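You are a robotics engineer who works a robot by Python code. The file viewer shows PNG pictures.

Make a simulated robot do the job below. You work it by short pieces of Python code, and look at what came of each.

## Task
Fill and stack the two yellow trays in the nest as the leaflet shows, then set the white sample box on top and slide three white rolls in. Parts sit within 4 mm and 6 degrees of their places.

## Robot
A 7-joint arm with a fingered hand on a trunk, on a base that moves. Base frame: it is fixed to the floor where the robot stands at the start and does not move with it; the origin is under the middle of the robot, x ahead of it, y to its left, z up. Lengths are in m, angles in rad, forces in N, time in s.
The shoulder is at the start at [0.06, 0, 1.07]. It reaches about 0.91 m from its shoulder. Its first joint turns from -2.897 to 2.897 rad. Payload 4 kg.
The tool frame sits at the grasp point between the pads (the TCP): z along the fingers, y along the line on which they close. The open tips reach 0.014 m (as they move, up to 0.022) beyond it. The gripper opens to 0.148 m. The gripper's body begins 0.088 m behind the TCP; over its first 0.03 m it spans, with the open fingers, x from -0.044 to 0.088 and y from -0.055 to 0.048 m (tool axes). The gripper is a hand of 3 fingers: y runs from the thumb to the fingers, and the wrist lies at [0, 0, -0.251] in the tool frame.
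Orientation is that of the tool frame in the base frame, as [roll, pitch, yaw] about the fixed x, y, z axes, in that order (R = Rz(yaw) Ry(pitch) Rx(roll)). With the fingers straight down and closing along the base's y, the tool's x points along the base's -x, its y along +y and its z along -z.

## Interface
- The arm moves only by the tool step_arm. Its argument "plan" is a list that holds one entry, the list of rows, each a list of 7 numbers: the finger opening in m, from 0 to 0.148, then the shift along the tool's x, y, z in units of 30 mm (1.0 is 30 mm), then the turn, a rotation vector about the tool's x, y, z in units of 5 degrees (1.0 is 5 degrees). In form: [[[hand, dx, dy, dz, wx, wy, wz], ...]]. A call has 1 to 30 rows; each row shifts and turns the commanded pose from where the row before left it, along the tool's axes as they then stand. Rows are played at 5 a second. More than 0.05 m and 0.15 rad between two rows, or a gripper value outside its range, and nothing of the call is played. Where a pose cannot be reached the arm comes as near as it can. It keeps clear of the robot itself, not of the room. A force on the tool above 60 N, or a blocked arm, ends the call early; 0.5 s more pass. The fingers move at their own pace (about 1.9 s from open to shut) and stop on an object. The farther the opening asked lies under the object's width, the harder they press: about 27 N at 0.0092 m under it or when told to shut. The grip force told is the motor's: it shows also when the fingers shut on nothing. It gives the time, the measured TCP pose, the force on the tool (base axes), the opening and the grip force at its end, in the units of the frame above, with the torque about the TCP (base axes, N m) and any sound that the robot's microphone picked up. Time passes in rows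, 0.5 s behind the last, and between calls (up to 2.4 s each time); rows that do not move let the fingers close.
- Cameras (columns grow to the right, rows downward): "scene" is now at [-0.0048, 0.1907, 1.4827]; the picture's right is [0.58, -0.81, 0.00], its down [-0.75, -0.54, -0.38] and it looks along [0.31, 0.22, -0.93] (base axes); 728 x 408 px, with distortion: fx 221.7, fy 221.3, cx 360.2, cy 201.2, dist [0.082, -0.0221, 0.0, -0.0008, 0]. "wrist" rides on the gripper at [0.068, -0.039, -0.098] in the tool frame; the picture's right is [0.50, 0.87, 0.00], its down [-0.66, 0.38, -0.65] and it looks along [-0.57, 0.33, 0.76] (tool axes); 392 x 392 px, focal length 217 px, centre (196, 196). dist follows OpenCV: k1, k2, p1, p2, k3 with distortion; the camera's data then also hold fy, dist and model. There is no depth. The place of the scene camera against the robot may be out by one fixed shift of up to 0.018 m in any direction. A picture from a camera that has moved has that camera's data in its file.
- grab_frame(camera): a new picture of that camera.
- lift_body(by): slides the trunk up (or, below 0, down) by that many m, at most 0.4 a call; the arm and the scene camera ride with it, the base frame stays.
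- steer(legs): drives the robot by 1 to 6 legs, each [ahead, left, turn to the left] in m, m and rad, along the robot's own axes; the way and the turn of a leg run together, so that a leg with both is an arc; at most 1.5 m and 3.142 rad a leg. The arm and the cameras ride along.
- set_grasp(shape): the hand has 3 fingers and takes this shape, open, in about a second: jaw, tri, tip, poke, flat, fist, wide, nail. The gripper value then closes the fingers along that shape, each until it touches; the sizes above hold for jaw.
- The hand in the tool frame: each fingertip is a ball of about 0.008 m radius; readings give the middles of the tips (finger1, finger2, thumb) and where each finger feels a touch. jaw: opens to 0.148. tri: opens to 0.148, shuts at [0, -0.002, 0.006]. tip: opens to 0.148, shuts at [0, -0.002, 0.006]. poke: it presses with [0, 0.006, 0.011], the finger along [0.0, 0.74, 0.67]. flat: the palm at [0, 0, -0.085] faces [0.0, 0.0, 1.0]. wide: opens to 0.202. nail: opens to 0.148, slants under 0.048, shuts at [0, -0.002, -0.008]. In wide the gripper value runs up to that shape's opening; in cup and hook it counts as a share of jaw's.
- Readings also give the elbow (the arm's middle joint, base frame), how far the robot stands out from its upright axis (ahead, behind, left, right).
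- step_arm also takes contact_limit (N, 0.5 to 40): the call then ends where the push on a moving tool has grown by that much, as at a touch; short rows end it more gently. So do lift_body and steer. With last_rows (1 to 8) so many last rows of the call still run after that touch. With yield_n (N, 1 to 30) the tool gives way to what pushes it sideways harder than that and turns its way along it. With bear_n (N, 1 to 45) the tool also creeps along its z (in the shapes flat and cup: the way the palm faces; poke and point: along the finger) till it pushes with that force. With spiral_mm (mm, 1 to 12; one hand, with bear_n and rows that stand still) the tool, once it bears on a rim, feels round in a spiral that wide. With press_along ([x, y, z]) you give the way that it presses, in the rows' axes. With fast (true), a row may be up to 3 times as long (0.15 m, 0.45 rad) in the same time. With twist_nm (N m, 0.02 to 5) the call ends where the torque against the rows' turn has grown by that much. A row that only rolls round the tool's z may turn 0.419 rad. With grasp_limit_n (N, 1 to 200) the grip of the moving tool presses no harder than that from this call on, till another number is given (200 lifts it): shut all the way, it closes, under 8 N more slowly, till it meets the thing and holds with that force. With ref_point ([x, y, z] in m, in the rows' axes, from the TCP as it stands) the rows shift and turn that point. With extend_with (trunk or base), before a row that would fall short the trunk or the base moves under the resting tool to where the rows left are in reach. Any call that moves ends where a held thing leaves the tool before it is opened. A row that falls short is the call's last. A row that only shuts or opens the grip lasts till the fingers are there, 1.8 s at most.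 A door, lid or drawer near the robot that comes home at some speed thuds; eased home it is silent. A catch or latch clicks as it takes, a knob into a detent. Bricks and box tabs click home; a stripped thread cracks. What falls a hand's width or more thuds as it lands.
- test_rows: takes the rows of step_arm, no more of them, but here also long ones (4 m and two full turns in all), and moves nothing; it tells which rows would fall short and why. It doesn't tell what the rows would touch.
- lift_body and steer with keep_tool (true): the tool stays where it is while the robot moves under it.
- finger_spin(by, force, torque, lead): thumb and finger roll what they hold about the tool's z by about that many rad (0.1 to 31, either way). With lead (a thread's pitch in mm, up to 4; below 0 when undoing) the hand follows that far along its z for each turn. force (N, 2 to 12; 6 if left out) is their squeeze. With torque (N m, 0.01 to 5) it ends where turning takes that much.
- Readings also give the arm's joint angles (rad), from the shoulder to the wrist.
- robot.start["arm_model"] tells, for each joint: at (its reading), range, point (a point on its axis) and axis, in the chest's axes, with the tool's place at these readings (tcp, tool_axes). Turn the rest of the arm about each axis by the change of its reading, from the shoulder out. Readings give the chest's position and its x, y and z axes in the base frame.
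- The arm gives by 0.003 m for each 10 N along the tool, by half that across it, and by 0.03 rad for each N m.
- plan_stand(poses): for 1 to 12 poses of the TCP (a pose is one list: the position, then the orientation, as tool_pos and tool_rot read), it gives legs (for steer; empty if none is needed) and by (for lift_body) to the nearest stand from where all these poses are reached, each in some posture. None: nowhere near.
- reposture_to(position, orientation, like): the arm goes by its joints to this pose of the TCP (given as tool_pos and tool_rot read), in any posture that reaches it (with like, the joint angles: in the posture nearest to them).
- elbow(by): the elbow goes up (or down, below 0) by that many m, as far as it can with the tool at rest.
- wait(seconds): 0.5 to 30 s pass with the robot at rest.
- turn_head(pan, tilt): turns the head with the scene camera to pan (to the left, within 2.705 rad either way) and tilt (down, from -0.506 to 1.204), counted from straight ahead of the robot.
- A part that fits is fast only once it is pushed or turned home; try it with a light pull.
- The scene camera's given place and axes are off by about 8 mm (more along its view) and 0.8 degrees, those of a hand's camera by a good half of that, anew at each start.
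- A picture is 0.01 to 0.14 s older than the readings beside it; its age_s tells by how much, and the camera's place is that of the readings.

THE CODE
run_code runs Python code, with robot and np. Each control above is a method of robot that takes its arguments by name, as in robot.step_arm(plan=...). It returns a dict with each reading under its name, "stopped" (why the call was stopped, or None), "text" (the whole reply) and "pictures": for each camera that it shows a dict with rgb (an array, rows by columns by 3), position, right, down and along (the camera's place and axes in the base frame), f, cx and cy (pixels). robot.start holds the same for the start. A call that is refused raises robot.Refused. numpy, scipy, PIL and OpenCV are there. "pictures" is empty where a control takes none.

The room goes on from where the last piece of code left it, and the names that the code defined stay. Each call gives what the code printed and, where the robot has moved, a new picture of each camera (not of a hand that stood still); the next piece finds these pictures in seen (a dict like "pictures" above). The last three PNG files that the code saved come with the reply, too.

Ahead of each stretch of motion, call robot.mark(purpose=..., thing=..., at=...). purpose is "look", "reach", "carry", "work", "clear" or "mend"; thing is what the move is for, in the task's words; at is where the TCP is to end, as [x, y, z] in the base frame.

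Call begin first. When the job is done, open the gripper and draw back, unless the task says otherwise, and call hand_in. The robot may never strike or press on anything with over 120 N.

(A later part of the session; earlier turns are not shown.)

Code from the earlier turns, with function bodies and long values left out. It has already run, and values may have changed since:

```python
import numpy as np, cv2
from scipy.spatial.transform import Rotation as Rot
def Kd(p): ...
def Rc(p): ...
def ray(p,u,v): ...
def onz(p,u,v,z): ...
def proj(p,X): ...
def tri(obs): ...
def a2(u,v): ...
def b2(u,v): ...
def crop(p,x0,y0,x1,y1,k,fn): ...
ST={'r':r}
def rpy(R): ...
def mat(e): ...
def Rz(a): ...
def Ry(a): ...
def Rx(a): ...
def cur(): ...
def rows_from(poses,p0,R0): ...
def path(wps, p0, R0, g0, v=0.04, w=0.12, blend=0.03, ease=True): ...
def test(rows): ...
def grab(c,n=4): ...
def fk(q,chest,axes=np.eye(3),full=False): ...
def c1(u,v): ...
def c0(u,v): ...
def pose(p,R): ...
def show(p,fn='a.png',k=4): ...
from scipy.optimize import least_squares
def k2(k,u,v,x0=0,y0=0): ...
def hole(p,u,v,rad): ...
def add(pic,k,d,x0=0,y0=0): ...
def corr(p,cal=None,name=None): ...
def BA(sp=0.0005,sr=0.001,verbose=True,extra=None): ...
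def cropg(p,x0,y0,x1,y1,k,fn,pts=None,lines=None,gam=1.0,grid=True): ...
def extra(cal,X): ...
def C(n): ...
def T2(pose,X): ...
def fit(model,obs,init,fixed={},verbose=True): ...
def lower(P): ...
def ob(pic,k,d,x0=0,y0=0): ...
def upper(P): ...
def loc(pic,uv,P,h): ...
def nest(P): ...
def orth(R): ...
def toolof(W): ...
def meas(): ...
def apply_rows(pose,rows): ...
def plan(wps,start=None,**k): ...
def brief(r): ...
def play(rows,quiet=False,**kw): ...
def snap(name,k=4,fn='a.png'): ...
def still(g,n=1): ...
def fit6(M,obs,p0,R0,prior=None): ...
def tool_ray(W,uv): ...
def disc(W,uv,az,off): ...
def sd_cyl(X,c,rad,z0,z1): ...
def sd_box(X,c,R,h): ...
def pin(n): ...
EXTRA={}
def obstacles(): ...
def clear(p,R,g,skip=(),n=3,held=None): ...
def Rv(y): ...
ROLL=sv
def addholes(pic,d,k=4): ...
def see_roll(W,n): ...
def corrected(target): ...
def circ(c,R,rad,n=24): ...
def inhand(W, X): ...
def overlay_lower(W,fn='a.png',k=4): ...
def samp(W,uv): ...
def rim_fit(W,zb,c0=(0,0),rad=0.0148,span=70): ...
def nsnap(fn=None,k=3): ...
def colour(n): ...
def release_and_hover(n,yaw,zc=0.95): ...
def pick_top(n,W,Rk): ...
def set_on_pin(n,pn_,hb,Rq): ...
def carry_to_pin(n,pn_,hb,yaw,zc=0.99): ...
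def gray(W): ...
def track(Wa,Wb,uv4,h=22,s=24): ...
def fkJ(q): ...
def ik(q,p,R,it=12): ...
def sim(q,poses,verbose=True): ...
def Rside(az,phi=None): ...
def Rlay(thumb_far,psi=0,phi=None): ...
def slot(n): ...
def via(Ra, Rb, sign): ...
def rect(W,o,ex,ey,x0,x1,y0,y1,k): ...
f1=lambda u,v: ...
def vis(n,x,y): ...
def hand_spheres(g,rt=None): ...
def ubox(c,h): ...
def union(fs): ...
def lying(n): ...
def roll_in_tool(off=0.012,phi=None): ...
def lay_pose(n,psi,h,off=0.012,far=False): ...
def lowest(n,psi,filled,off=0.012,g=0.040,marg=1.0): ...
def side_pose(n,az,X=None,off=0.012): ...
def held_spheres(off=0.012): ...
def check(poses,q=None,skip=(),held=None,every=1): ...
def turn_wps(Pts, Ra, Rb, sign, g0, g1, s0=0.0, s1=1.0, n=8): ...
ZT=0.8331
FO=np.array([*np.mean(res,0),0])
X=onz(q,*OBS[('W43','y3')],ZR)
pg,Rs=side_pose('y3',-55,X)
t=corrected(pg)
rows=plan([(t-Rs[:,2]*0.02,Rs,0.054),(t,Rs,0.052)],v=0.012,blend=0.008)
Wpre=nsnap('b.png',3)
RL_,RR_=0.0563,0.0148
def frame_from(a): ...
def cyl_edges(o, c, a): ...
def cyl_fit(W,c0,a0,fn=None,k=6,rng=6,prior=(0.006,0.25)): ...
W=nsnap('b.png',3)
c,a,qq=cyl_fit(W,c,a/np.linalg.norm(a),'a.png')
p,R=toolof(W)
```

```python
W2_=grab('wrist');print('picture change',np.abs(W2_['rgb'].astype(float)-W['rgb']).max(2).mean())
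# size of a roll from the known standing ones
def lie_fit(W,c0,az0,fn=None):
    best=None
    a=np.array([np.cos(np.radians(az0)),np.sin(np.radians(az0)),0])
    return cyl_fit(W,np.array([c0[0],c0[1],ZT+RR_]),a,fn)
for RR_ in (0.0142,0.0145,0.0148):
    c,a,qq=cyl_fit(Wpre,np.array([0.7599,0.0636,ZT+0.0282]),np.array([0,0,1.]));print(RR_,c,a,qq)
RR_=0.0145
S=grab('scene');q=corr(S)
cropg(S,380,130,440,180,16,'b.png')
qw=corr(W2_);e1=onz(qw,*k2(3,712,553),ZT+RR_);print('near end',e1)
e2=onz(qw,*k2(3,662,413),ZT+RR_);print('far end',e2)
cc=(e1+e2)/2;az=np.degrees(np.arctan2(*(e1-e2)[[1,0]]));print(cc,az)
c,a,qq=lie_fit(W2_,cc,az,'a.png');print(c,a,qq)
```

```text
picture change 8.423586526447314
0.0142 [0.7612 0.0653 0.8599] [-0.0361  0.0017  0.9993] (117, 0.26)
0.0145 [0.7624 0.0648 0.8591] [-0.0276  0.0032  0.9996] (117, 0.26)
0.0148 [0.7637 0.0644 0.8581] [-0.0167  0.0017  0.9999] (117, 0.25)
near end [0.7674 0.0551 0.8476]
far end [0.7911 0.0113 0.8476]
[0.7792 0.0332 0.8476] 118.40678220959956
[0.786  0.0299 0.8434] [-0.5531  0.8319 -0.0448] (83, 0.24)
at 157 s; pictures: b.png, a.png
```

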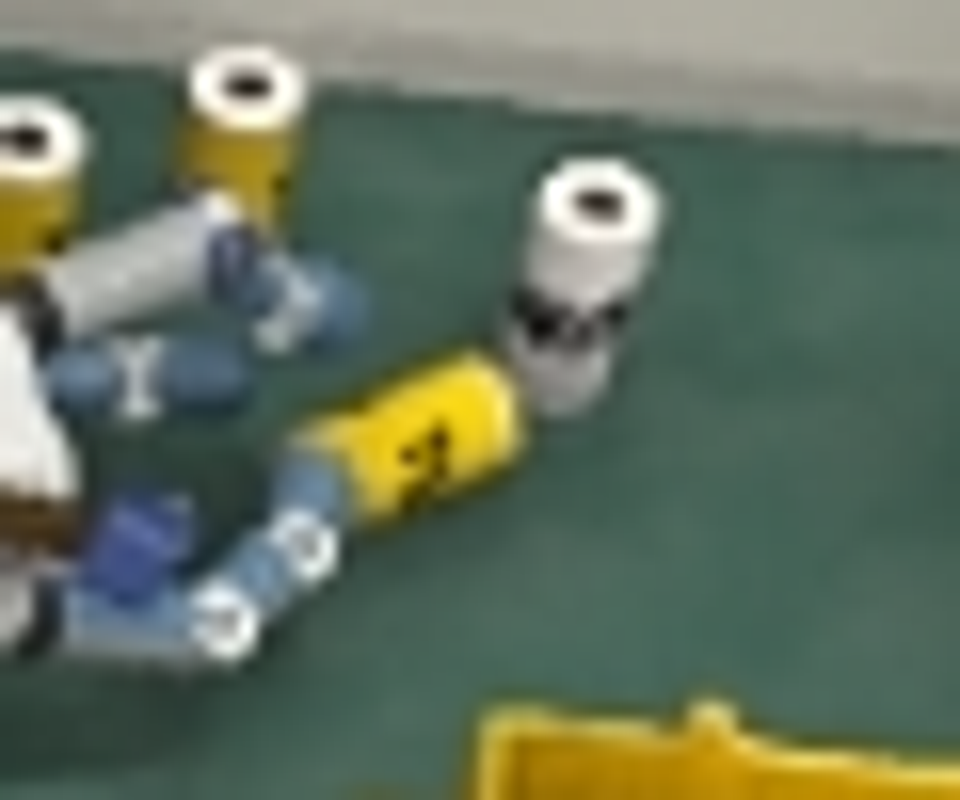

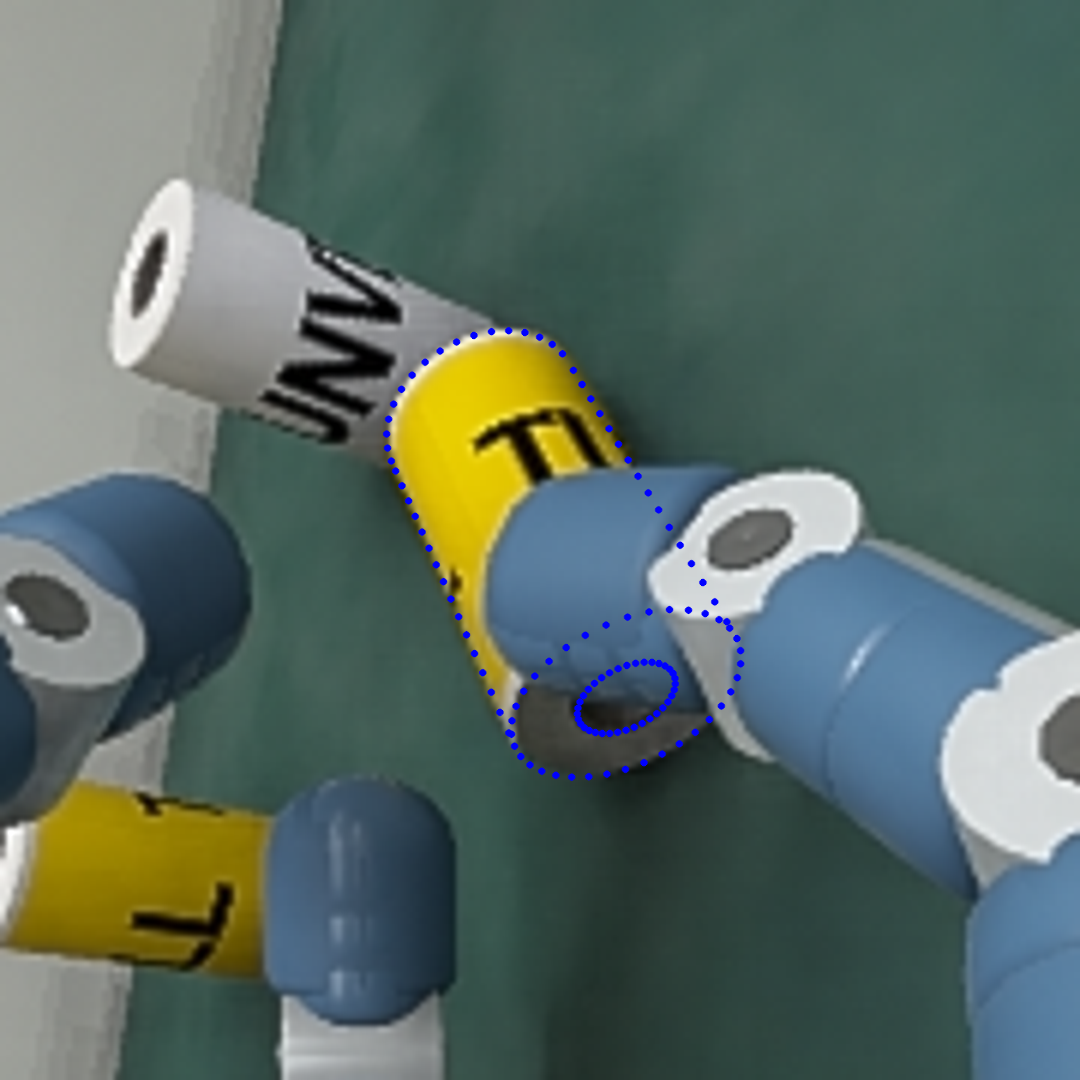

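```python
RR_=0.0140
c,a,qq=lie_fit(W2_,(0.782,0.032),123.6);print(c,a,qq)
o_=corr(W2_)['position'];c=o_+(c-o_)*(ZT+RR_-o_[2])/(c[2]-o_[2]);azr=np.degrees(np.arctan2(a[1],a[0]));print(c,azr)
ROLL.pop('y3');LY=(c,azr)
def lie_pose(c,az,off=0.012,phi=5,dz=0.0):
    R=Rz(az-180)@Ry(-phi)@Rv(-90);cc,aa=roll_in_tool(off,phi);return np.array(c)+[0,0,dz]-R@cc,R
def lyingf(c,az):
    Rr=Rz(az)
    def f(X):
        Y=(X-c)@Rr;a=np.hypot(Y[:,1],Y[:,2])-0.0142;b=np.abs(Y[:,0])-0.0285
        return np.hypot(np.maximum(a,0),np.maximum(b,0))+np.minimum(np.maximum(a,b),0)
    return f
EXTRA['ly']=lyingf(*LY)
pg,Rg=lie_pose(*LY);p0,R0=ST['cmd'];pa=pg+[0,0,0.04]
s0=p0+[-0.012,0.017,0.03]
wps=[(s0,R0,0.035)]+turn_wps([s0,(0.735,0.075,0.96),pa+[-0.01,0.008,0.04]],R0,Rg,+1,0.035,0.054)+[(pa,Rg,0.054)]
poses=path(wps,p0,R0,0.027,v=0.03,w=0.14)
check(poses+path([(pg,Rg,0.052)],pa,Rg,0.054,v=0.01))
rows=rows_from(poses,p0,R0);print(len(rows),robot.test_rows(plan=[rows[:30]])['text'])
```

```text
[0.7832 0.0312 0.8458] [-0.5667  0.8235 -0.0268] (82, 0.26)
[0.7816 0.032  0.8471] 124.53362149006199
hand mm [(25.0, 'ly'), (49.0, 'ly'), (51.9, 'ly'), (56.4, 'ly'), (62.0, 'ly'), (68.9, 'ly'), (76.7, 'ly'), (75.1, 'uends'), (75.2, 'uends'), (77.1, 'y1'), (71.0, 'y1'), (66.8, 'y1'), (65.0, 'y1'), (50.9, 'y2'), (27.7, 'ly'), (17.8, 'ly'), (8.0, 'ly'), (1.9, 'table')] min (1.9, 'table', 34) | arm (0.068, 'table') ik 0.0 q [-0.69  1.27 -1.2   1.24  1.11  1.27  0.53] margin 0.41
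29 every row is in reach
fingertips at the last pose, as now bent (base frame): [[0.789, 0.054, 0.886], [0.758, 0.034, 0.886], [0.756, 0.069, 0.883]]
at 157 s; pictures: scene, wrist
```

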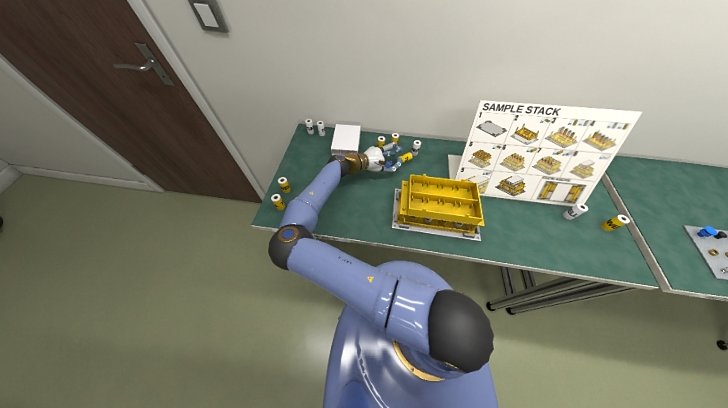

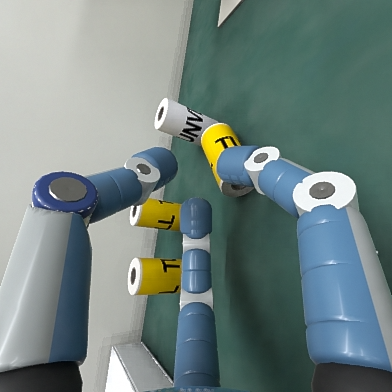

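```python
pg,Rg=lie_pose(*LY,phi=0);pa=pg+[0,0,0.04]
wps=[(s0,R0,0.035)]+turn_wps([s0,(0.735,0.075,0.96),pa+[-0.01,0.008,0.04]],R0,Rg,+1,0.035,0.054)+[(pa,Rg,0.054)]
poses=path(wps,p0,R0,0.027,v=0.03,w=0.14);rows=rows_from(poses,p0,R0);print(len(rows))
robot.mark(purpose="mend",thing="tipped yellow roll",at=pg.tolist())
r=play(rows)
W=nsnap('b.png',3)
c,a,qq=lie_fit(W,LY[0],LY[1],'a.png');print(c,a,qq)
```

```text
29
t 163.4 stop None | pos [0.7685 0.0547 0.8927] err mm [-0.   1.7  0.1] mrad [ 7.  0. -1.] rd [-1.1 -2.5 -0. ] F [0.0, -0.1, -0.3] T [-0.01, -0.02, 0.05] w 0.0518 gf 0.1 q [-0.634, 1.274, -1.318, 1.15, 1.199, 1.477, 0.506]
  > fingertips: [[0.0296, 0.0184, 0.0059], [-0.0304, 0.0169, 0.0057], [0.0005, -0.034, 0.0062]]
[0.7827 0.0306 0.8473] [-0.5906  0.8037 -0.0729] (100, 0.38)
at 163 s; pictures: scene, wrist, b.png, a.png
```

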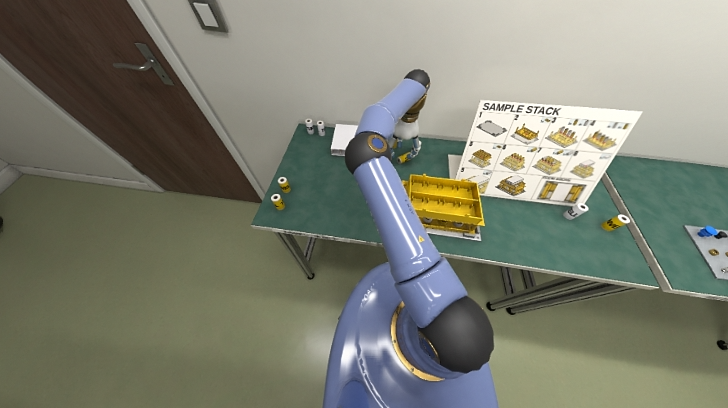

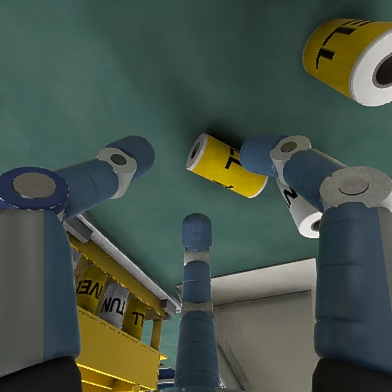

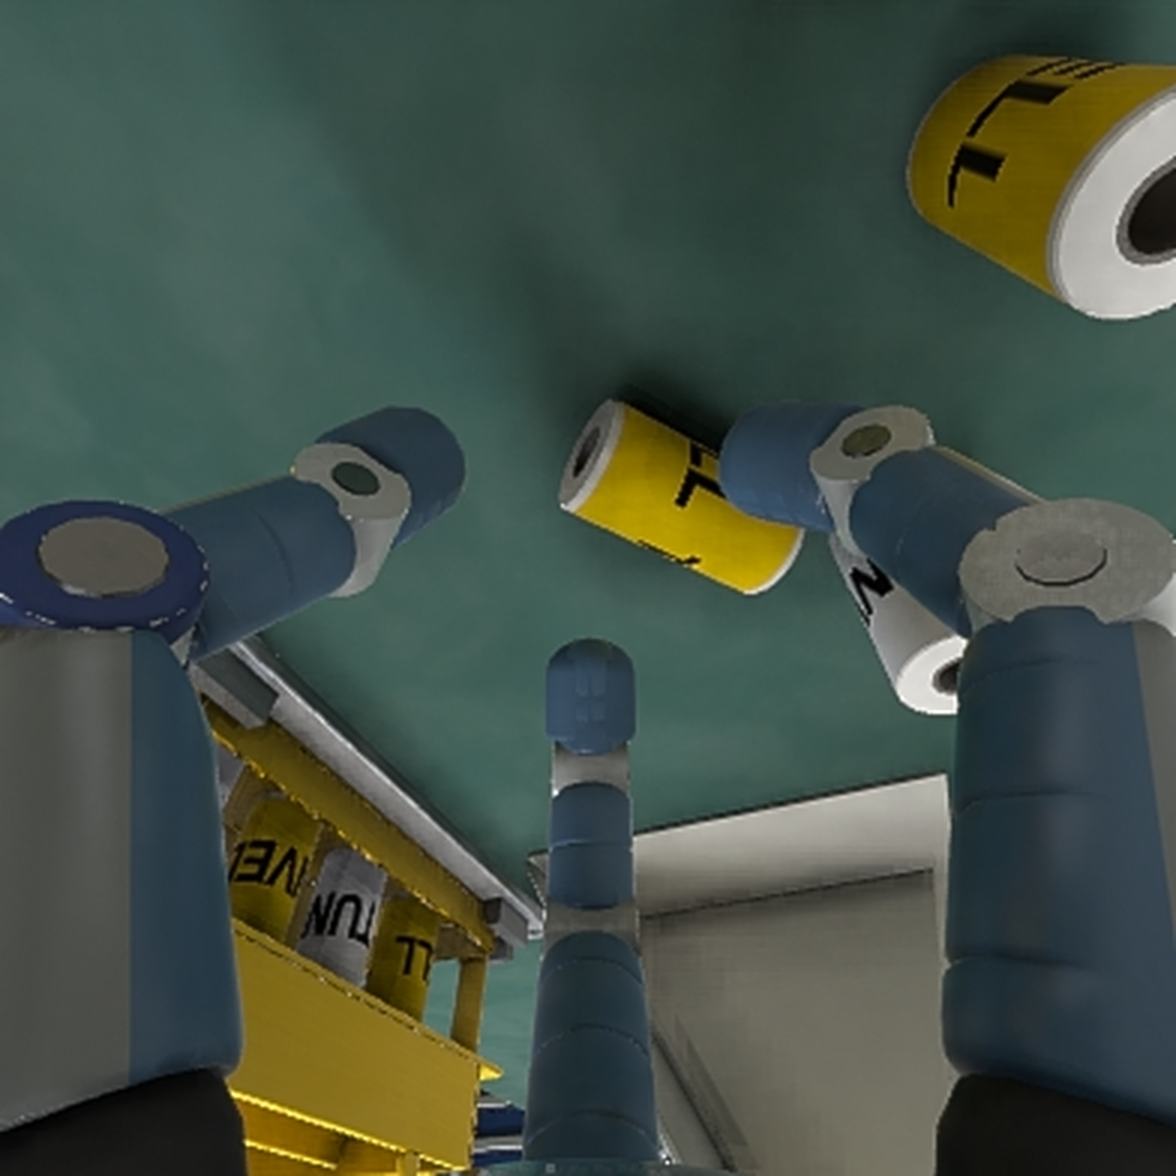

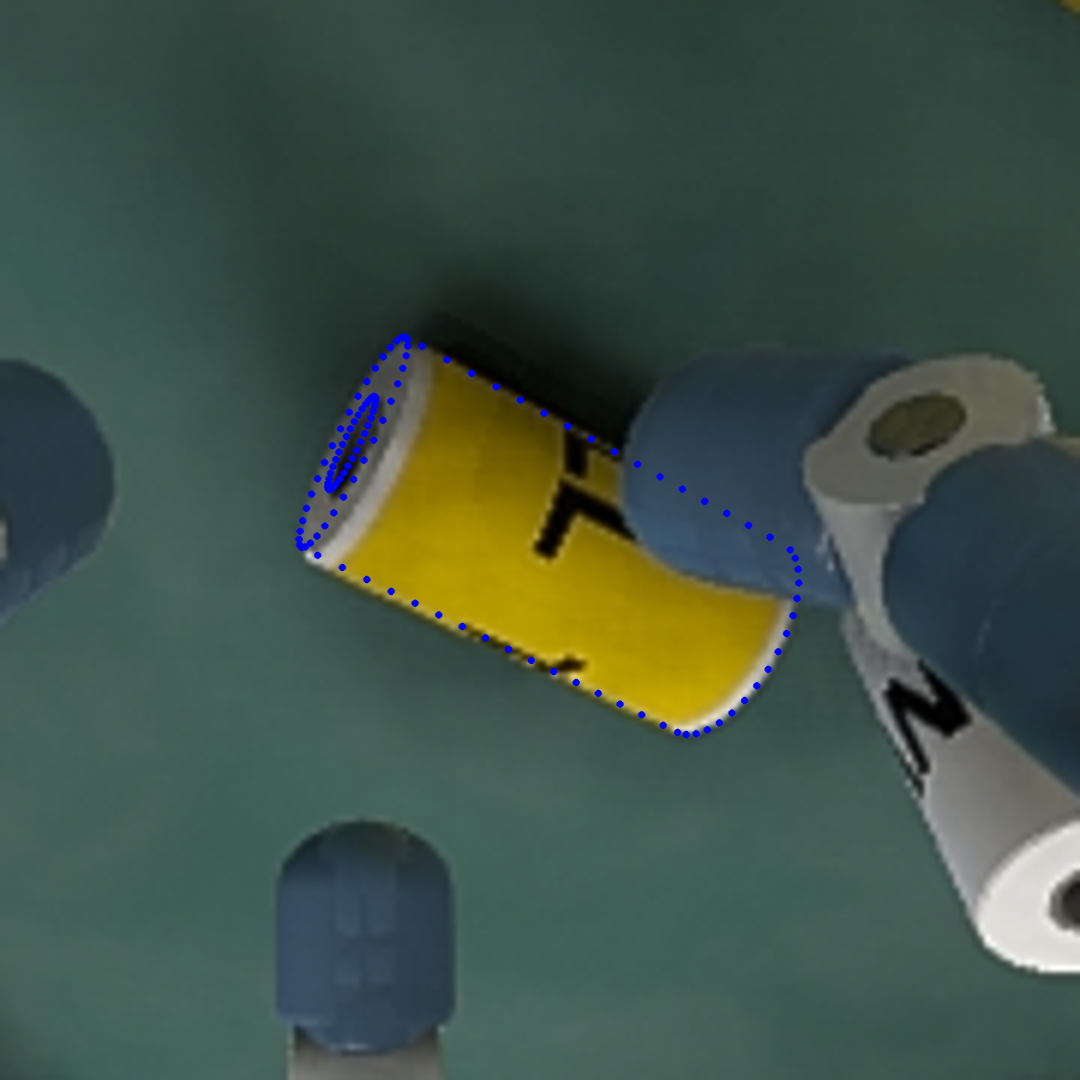

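```python
LAB=0.0014
def cyl_edges(o,c,a,yellow=True):
    F=frame_from(a);a=F[:,2];th=np.linspace(0,2*np.pi,48,endpoint=False);E=np.outer(np.cos(th),F[:,0])+np.outer(np.sin(th),F[:,1])
    P=[];N=[];T=[];TG=[]
    for sgn in (1,-1):
        ce=c+a*sgn*RL_/2;facing=(o-ce)@a*sgn>0
        for e in E:
            x=ce+e*RR_;v=(o-x)/np.linalg.norm(o-x);side=v@e;tg=np.cross(a,e)
            if facing and side<-0.05: P.append(x);N.append(e);T.append(0);TG.append(tg)
            if not facing and side>0.05: P.append(x);N.append(a*sgn);T.append(0);TG.append(tg)
            if yellow and side>0.25 and facing: P.append(x-a*sgn*LAB);N.append(a*sgn);T.append(1);TG.append(tg)
            if facing and (v@a*sgn)>0.15: P.append(ce+e*HR_);N.append(e);T.append(2);TG.append(tg)
    v=o-c;v=v-a*(v@a);d=np.linalg.norm(v);v/=d;w=np.cross(a,v);ca=RR_/d
    for sg in (1,-1):
        e=v*ca+w*sg*np.sqrt(1-ca*ca)
        for s_ in np.linspace(-0.46,0.46,24): P.append(c+a*s_*RL_+e*RR_);N.append(e);T.append(0);TG.append(a)
    return np.array(P),np.array(N),np.array(T),np.array(TG)
HR_=0.0063
def finger_mask(W):
    q=corr(W);p,R=toolof(W);ft=np.array(W['r']['fingertips']);m=np.zeros((392,392),np.uint8)
    rf=np.hypot(ft[:2,0],ft[:2,1]);rt=np.hypot(*ft[2,:2])
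    for i,(g,sl) in enumerate(((2*rf[0]-0.016,slice(0,24)),(2*rf[1]-0.016,slice(24,48)),(0.03,slice(48,72)))):
        if i==1: continue
        for sph in hand_spheres(g,rt)[sl]:
            X=R@(sph[:3]+FO)+p;dep=(X-q['position'])@q['along']
            if dep>0.02: cv2.circle(m,tuple(int(x) for x in proj(q,X)[0]),int((sph[3]+0.0025)*q['f']/dep),1,-1)
    return m
def cyl_fit(W,c0,a0,fn=None,k=6,rng=6,prior=(0.005,0.25),yellow=True,flat=False):
    q=corr(W);o=q['position'];c0=np.array(c0,float);a0=np.array(a0,float)/np.linalg.norm(a0);c=c0.copy();a=a0.copy();fm=finger_mask(W)
    for it,rg in enumerate((rng,rng,rng*0.6,3,2,1.5)):
        P,N,T,TG=cyl_edges(o,c,a,yellow);uv=proj(q,P);t2=proj(q,P+TG*0.0005)-uv;n2=np.stack([-t2[:,1],t2[:,0]],1);n2/=np.linalg.norm(n2,axis=1,keepdims=True)+1e-12
        n2*=np.sign(((proj(q,P+N*0.0005)-uv)*n2).sum(1))[:,None]
        ts=np.arange(-rg,rg+0.01,0.2);S=uv[:,None]+ts[None,:,None]*n2[:,None]
        A,B=samp(W,S-0.7*n2[:,None]),samp(W,S+0.7*n2[:,None]);G=np.linalg.norm(A-B,axis=2)
        yl=lambda I:(I[...,0]-I[...,2])/(I.sum(-1)+30)*300
        gr=lambda I:(I[...,1]-I[...,0])/(I.sum(-1)+30)*600
        G=np.where((T==1)[:,None],yl(A)-yl(B),G);G=np.where((T==2)[:,None],(B-A).sum(2)*0.58,G)
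        if BGREEN[0]: G=np.where((T==0)[:,None],np.maximum(gr(B)-gr(A),0)+0.1*G,G)
        G=G*np.exp(-(ts/rg)**2*0.7)
        blue=(A[...,2]>A[...,0]*1.35+8)&(A[...,2]>A[...,1]*1.08)|(B[...,2]>B[...,0]*1.35+8)&(B[...,2]>B[...,1]*1.08)
        G[blue]=0;j=G.argmax(1);ui=np.clip(uv.round().astype(int),0,391)
        ok=(G.max(1)>10)&(blue.mean(1)<0.5)&(fm[ui[:,1],ui[:,0]]==0);tg=uv+ts[j][:,None]*n2
        F=frame_from(a);Pl=(P-c)@F;c1,a1=c.copy(),a.copy();wt=np.where(T==2,0.5,1)[ok]
        def f(x):
            Rr=Rot.from_rotvec(F[:,0]*x[3]+F[:,1]*x[4]).as_matrix()
            e=((proj(q,Pl@(Rr@F).T+c1+x[:3])-tg)*n2).sum(1)[ok]*wt
            ex=np.array([(Rr@a1)[2]/0.002,(c1[2]+x[2]-c0[2])/0.0001])*flat
            return np.concatenate([e,(c1+x[:3]-c0)/prior[0],(Rr@a1-a0)/prior[1],ex])
        x=least_squares(f,np.zeros(5),loss='cauchy',f_scale=0.7,x_scale=[.001]*3+[.03]*2).x
        c=c1+x[:3];a=Rot.from_rotvec(F[:,0]*x[3]+F[:,1]*x[4]).as_matrix()@a1
    res=f(x)[:-8]
    if fn:
        P=cyl_edges(o,c,a,yellow)[0];u0=proj(q,c)[0];x0=int(np.clip(u0[0]-75,0,242));y0=int(np.clip(u0[1]-75,0,242))
        cropg(W,x0,y0,x0+150,y0+150,k,fn,pts=proj(q,P))
    return c,a,(int(ok.sum()),round(float(np.median(np.abs(res))),2))
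BGREEN=[True]
for RR_,RL_ in ((0.014,0.0563),(0.0143,0.0563),(0.0143,0.057),(0.0146,0.057)):
    print(RR_,RL_,cyl_fit(Wpre,[0.7599,0.0636,ZT+0.0282],[0,0,1.]),cyl_fit(W,LY[0],[-0.567,0.823,0]))
RR_,RL_=0.0143,0.0565
print(cyl_fit(Wpre,[0.7599,0.0636,ZT+0.0282],[0,0,1.],'b.png'))
c,a,qq=cyl_fit(W,[*LY[0][:2],ZT+RR_],[-0.567,0.823,0],'a.png',flat=True);print(c,a,qq)
```

```text
0.014 0.0563 (array([0.7583, 0.066 , 0.8615]), array([-0.0443,  0.0065,  0.999 ]), (135, 0.14)) (array([0.7831, 0.031 , 0.8495]), array([-0.5463,  0.8361,  0.0502]), (137, 0.16))
0.0143 0.0563 (array([0.7595, 0.0656, 0.8606]), array([-0.0349,  0.0067,  0.9994]), (134, 0.14)) (array([0.7832, 0.0309, 0.8489]), array([-0.5527,  0.8322,  0.0437]), (137, 0.2))
0.0143 0.057 (array([0.76  , 0.0655, 0.8601]), array([-0.0403,  0.0072,  0.9992]), (134, 0.14)) (array([0.7829, 0.0297, 0.8474]), array([-0.5476,  0.8353,  0.0498]), (137, 0.18))
0.0146 0.057 (array([0.7612, 0.0651, 0.8592]), array([-0.0317,  0.007 ,  0.9995]), (134, 0.15)) (array([0.783 , 0.0296, 0.8468]), array([-0.5532,  0.8319,  0.044 ]), (137, 0.24))
(array([0.7597, 0.0656, 0.8605]), array([-0.0368,  0.0068,  0.9993]), (134, 0.14))
[0.7827 0.0299 0.8474] [-0.5491  0.8347  0.0421] (138, 0.16)
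at 163 s; pictures: b.png, a.png
```

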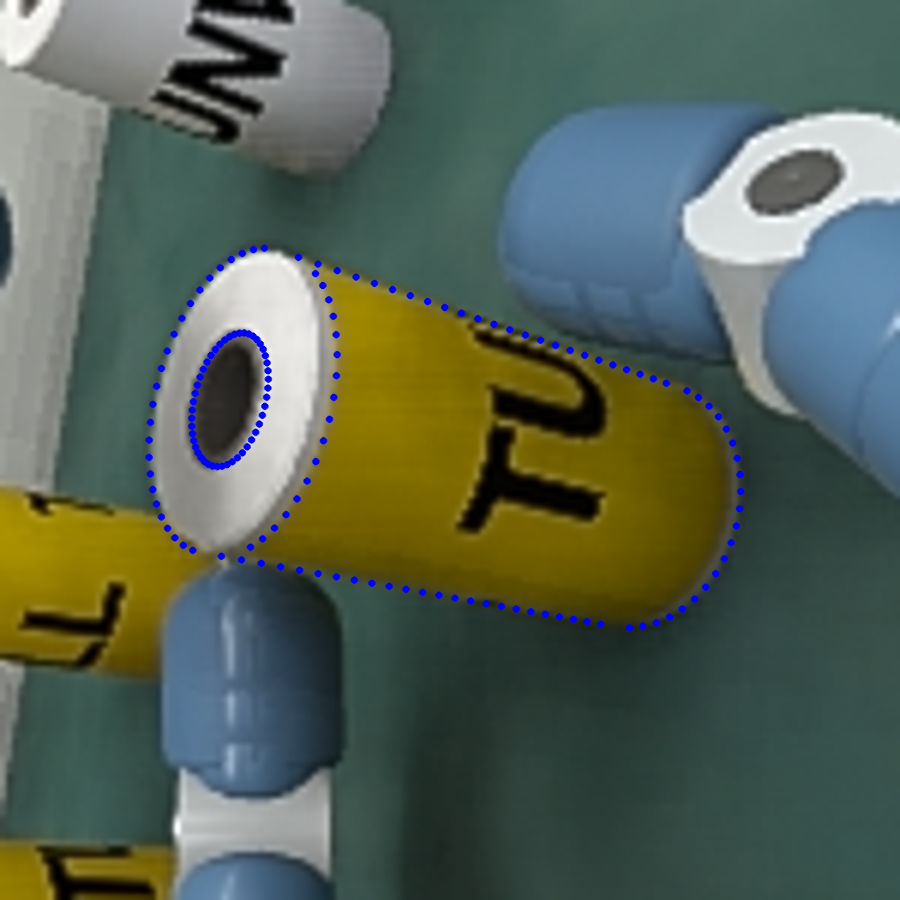

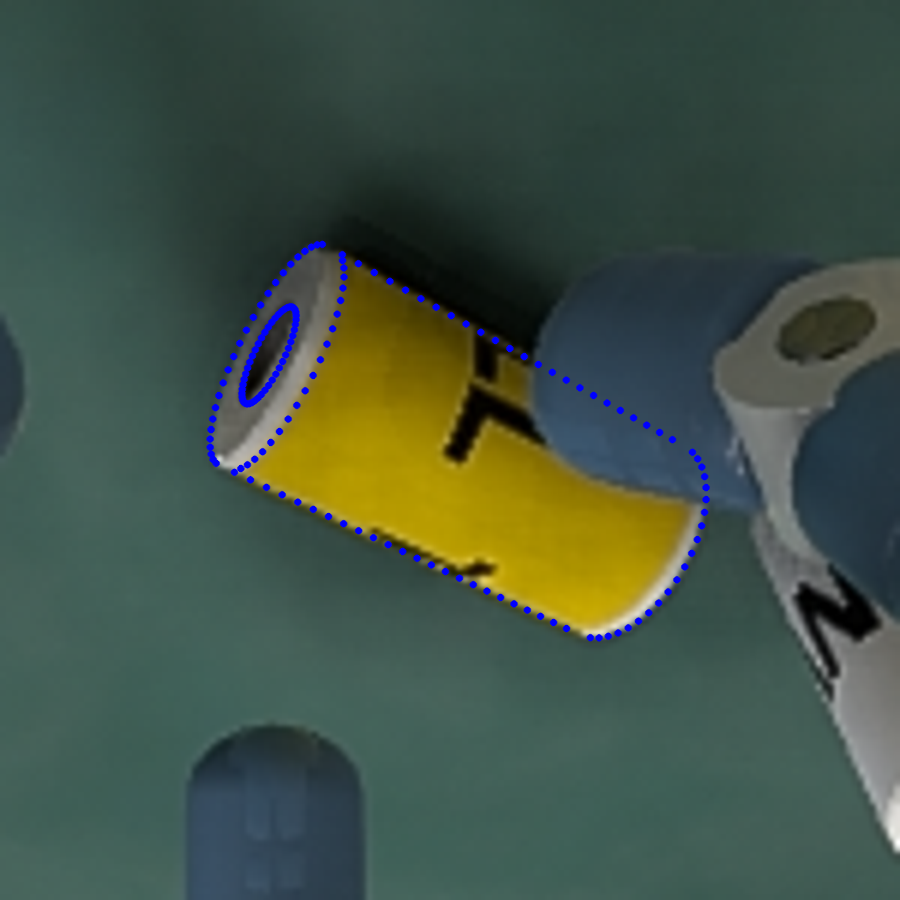

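```python
LAB=0.002;RR_,RL_=0.0143,0.057
print(cyl_fit(Wpre,[0.7599,0.0636,ZT+0.0282],[0,0,1.]))
c,a,qq=cyl_fit(W,[*LY[0][:2],ZT+RR_],[-0.567,0.823,0],flat=True);print(c,a,qq)
LY=(c,np.degrees(np.arctan2(a[1],a[0])))
pg,Rg=lie_pose(*LY,phi=0,dz=-0.0005);t=corrected(pg)
r=play(plan([(t+[0,0,0.022],Rg,0.054),(t,Rg,0.05)],v=0.011,blend=0.008))
def report(W,c,a,fn=None,**k):
    c,a,qq=cyl_fit(W,c,a,fn,**k);p,R=toolof(W);ct,at=R.T@(c-p),R.T@a
    s=(0.0115-(ct-FO)[1])/at[1];print('roll',c,a,qq,'| tool c',(ct*1000).round(1),'a',at.round(3),'axis at pinch',((ct+at*s-FO)*1000).round(1),'off',round(s*1000,1))
    return c,a,ct,at
Wpre2=nsnap();c,a,ct,at=report(Wpre2,c,a)
r=play(still(0.021,3),grasp_limit_n=15)
W=nsnap('b.png',3);c,a,ct,at=report(W,c,a,'a.png')
```

```text
(array([0.7604, 0.0654, 0.8598]), array([-0.0276,  0.0024,  0.9996]), (136, 0.13))
[0.7829 0.0299 0.8474] [-0.5582  0.8293  0.0273] (138, 0.15)
t 164.9 stop None | pos [0.771  0.0507 0.8526] err mm [1.  1.5 0.3] mrad [7. 1. 2.] rd [-1.4 -2.  -0.7] F [-0.1, -0.2, 0.0] T [-0.01, -0.01, 0.05] w 0.0495 gf 0.1 q [-0.623, 1.332, -1.292, 1.157, 1.241, 1.422, 0.499]
  > fingertips: [[0.0297, 0.0166, 0.0059], [-0.0289, 0.0171, 0.0066], [0.0001, -0.0328, 0.0056]]
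roll [0.7829 0.0284 0.8468] [-0.559   0.8288  0.0249] (157, 0.15) | tool c [-2.6 25.2  5.6] a [ 0.001 -1.    -0.019] axis at pinch [-1.6 11.5  5.4] off 12.8
t 166.6 stop None | pos [0.7711 0.0507 0.8528] err mm [1.1 1.5 0.6] mrad [5. 0. 2.] rd [-1.5 -2.1 -0.6] F [0.3, -0.6, 0.9] T [-0.02, -0.02, 0.02] w 0.0282 gf 14.6 q [-0.625, 1.332, -1.292, 1.159, 1.241, 1.422, 0.499]
  > mean force: [0.11, -0.24, 0.55]
  > fingertips: [[0.0189, 0.0063, 0.0034], [-0.0195, 0.0062, 0.0045], [-0.0005, -0.0126, 0.0021]]
  > touch: [[0.0139, 0.0061, 0.0047], [-0.0148, 0.0065, 0.0039], [0.0004, -0.0081, -0.0006]]
roll [0.7823 0.0352 0.8502] [-0.5408  0.8311  0.1299] (58, 0.12) | tool c [ 0.6 19.1  2.5] a [ 0.018 -0.992 -0.125] axis at pinch [ 1.7 11.5  1.7] off 6.8
at 167 s; pictures: scene, wrist, b.png, a.png
```

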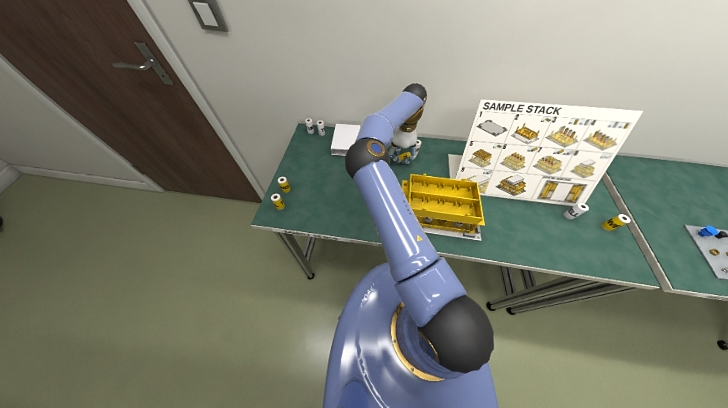

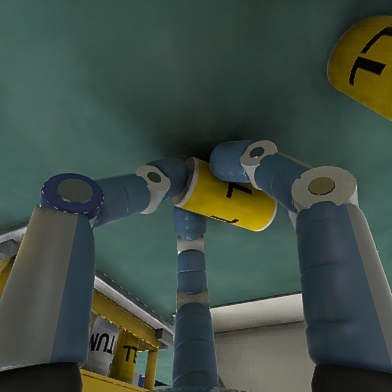

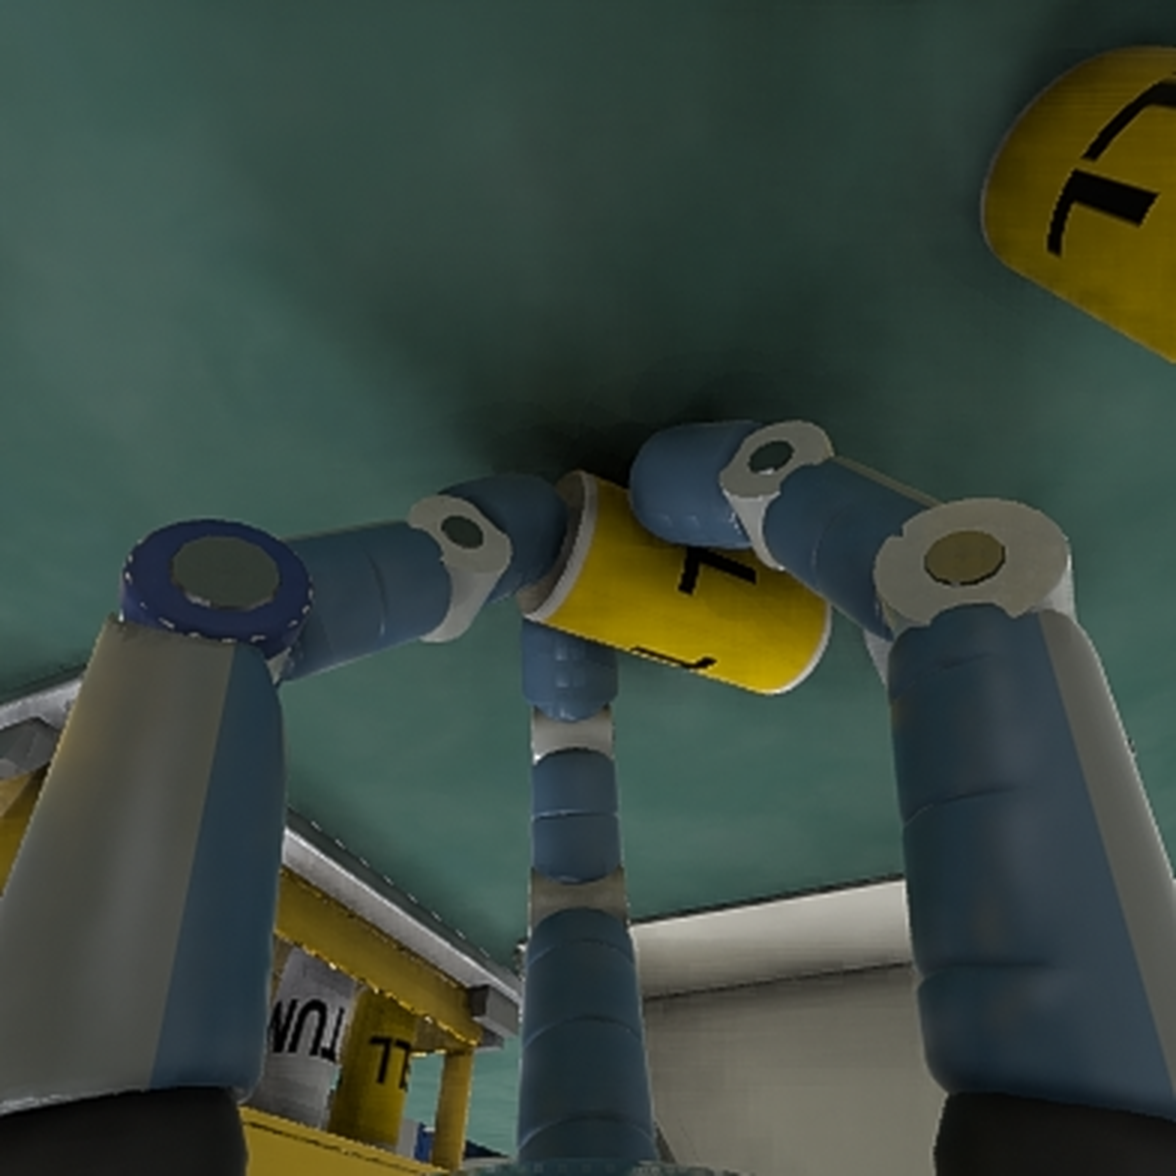

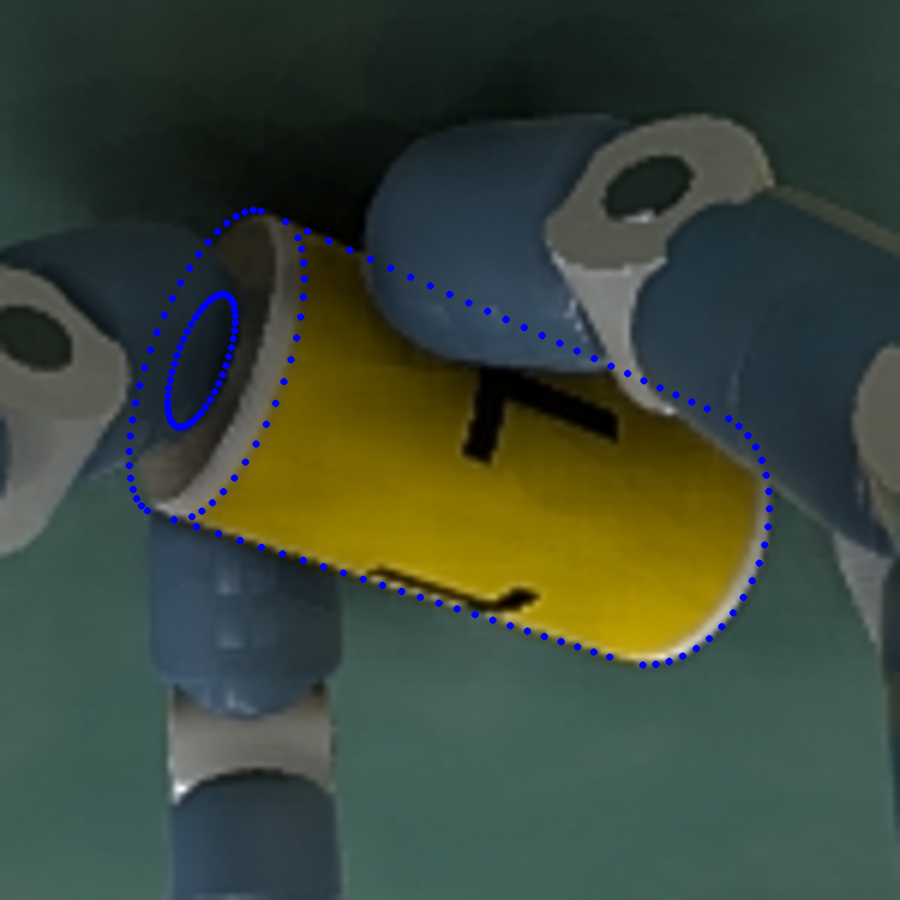

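```python
EXTRA.pop('ly')
robot.mark(purpose="carry",thing="yellow roll for the upper tray",at=(slot('B1')+[-0.02,0,0.03]).tolist())
p0,R0=ST['cmd']
r=play(plan([(p0+[0,0,0.03],R0,0.021),(p0+[-0.02,0.0,0.09],Rz(12)@R0,0.021)],v=0.025))
W=nsnap('b.png',3);p,R=toolof(W);c,a,ct,at=report(W,p+R@ct,R@at,'a.png')
```

```text
t 168.4 stop None | pos [0.7511 0.0511 0.9427] err mm [1.1 1.9 0.5] mrad [ 5.  5. -1.] rd [-2.8 -1.7 -1. ] F [-0.3, 0.3, -0.1] T [0.01, 0.04, 0.01] w 0.0275 gf 14.7 q [-0.672, 1.18, -1.358, 1.204, 1.133, 1.531, 0.288]
  > fingertips: [[0.0186, 0.0069, 0.0045], [-0.0187, 0.0071, 0.0042], [0.0012, -0.0117, 0.001]]
  > touch: [[0.014, 0.0065, 0.0056], [-0.0141, 0.0071, 0.0044], [-0.0002, -0.0075, 0.0012]]
roll [0.7655 0.0363 0.937 ] [-0.6936  0.6933  0.1954] (55, 0.15) | tool c [-0.6 20.7  5.6] a [ 0.015 -0.982 -0.188] axis at pinch [ 0.6 11.5  4. ] off 8.5
at 168 s; pictures: scene, wrist, b.png, a.png
```

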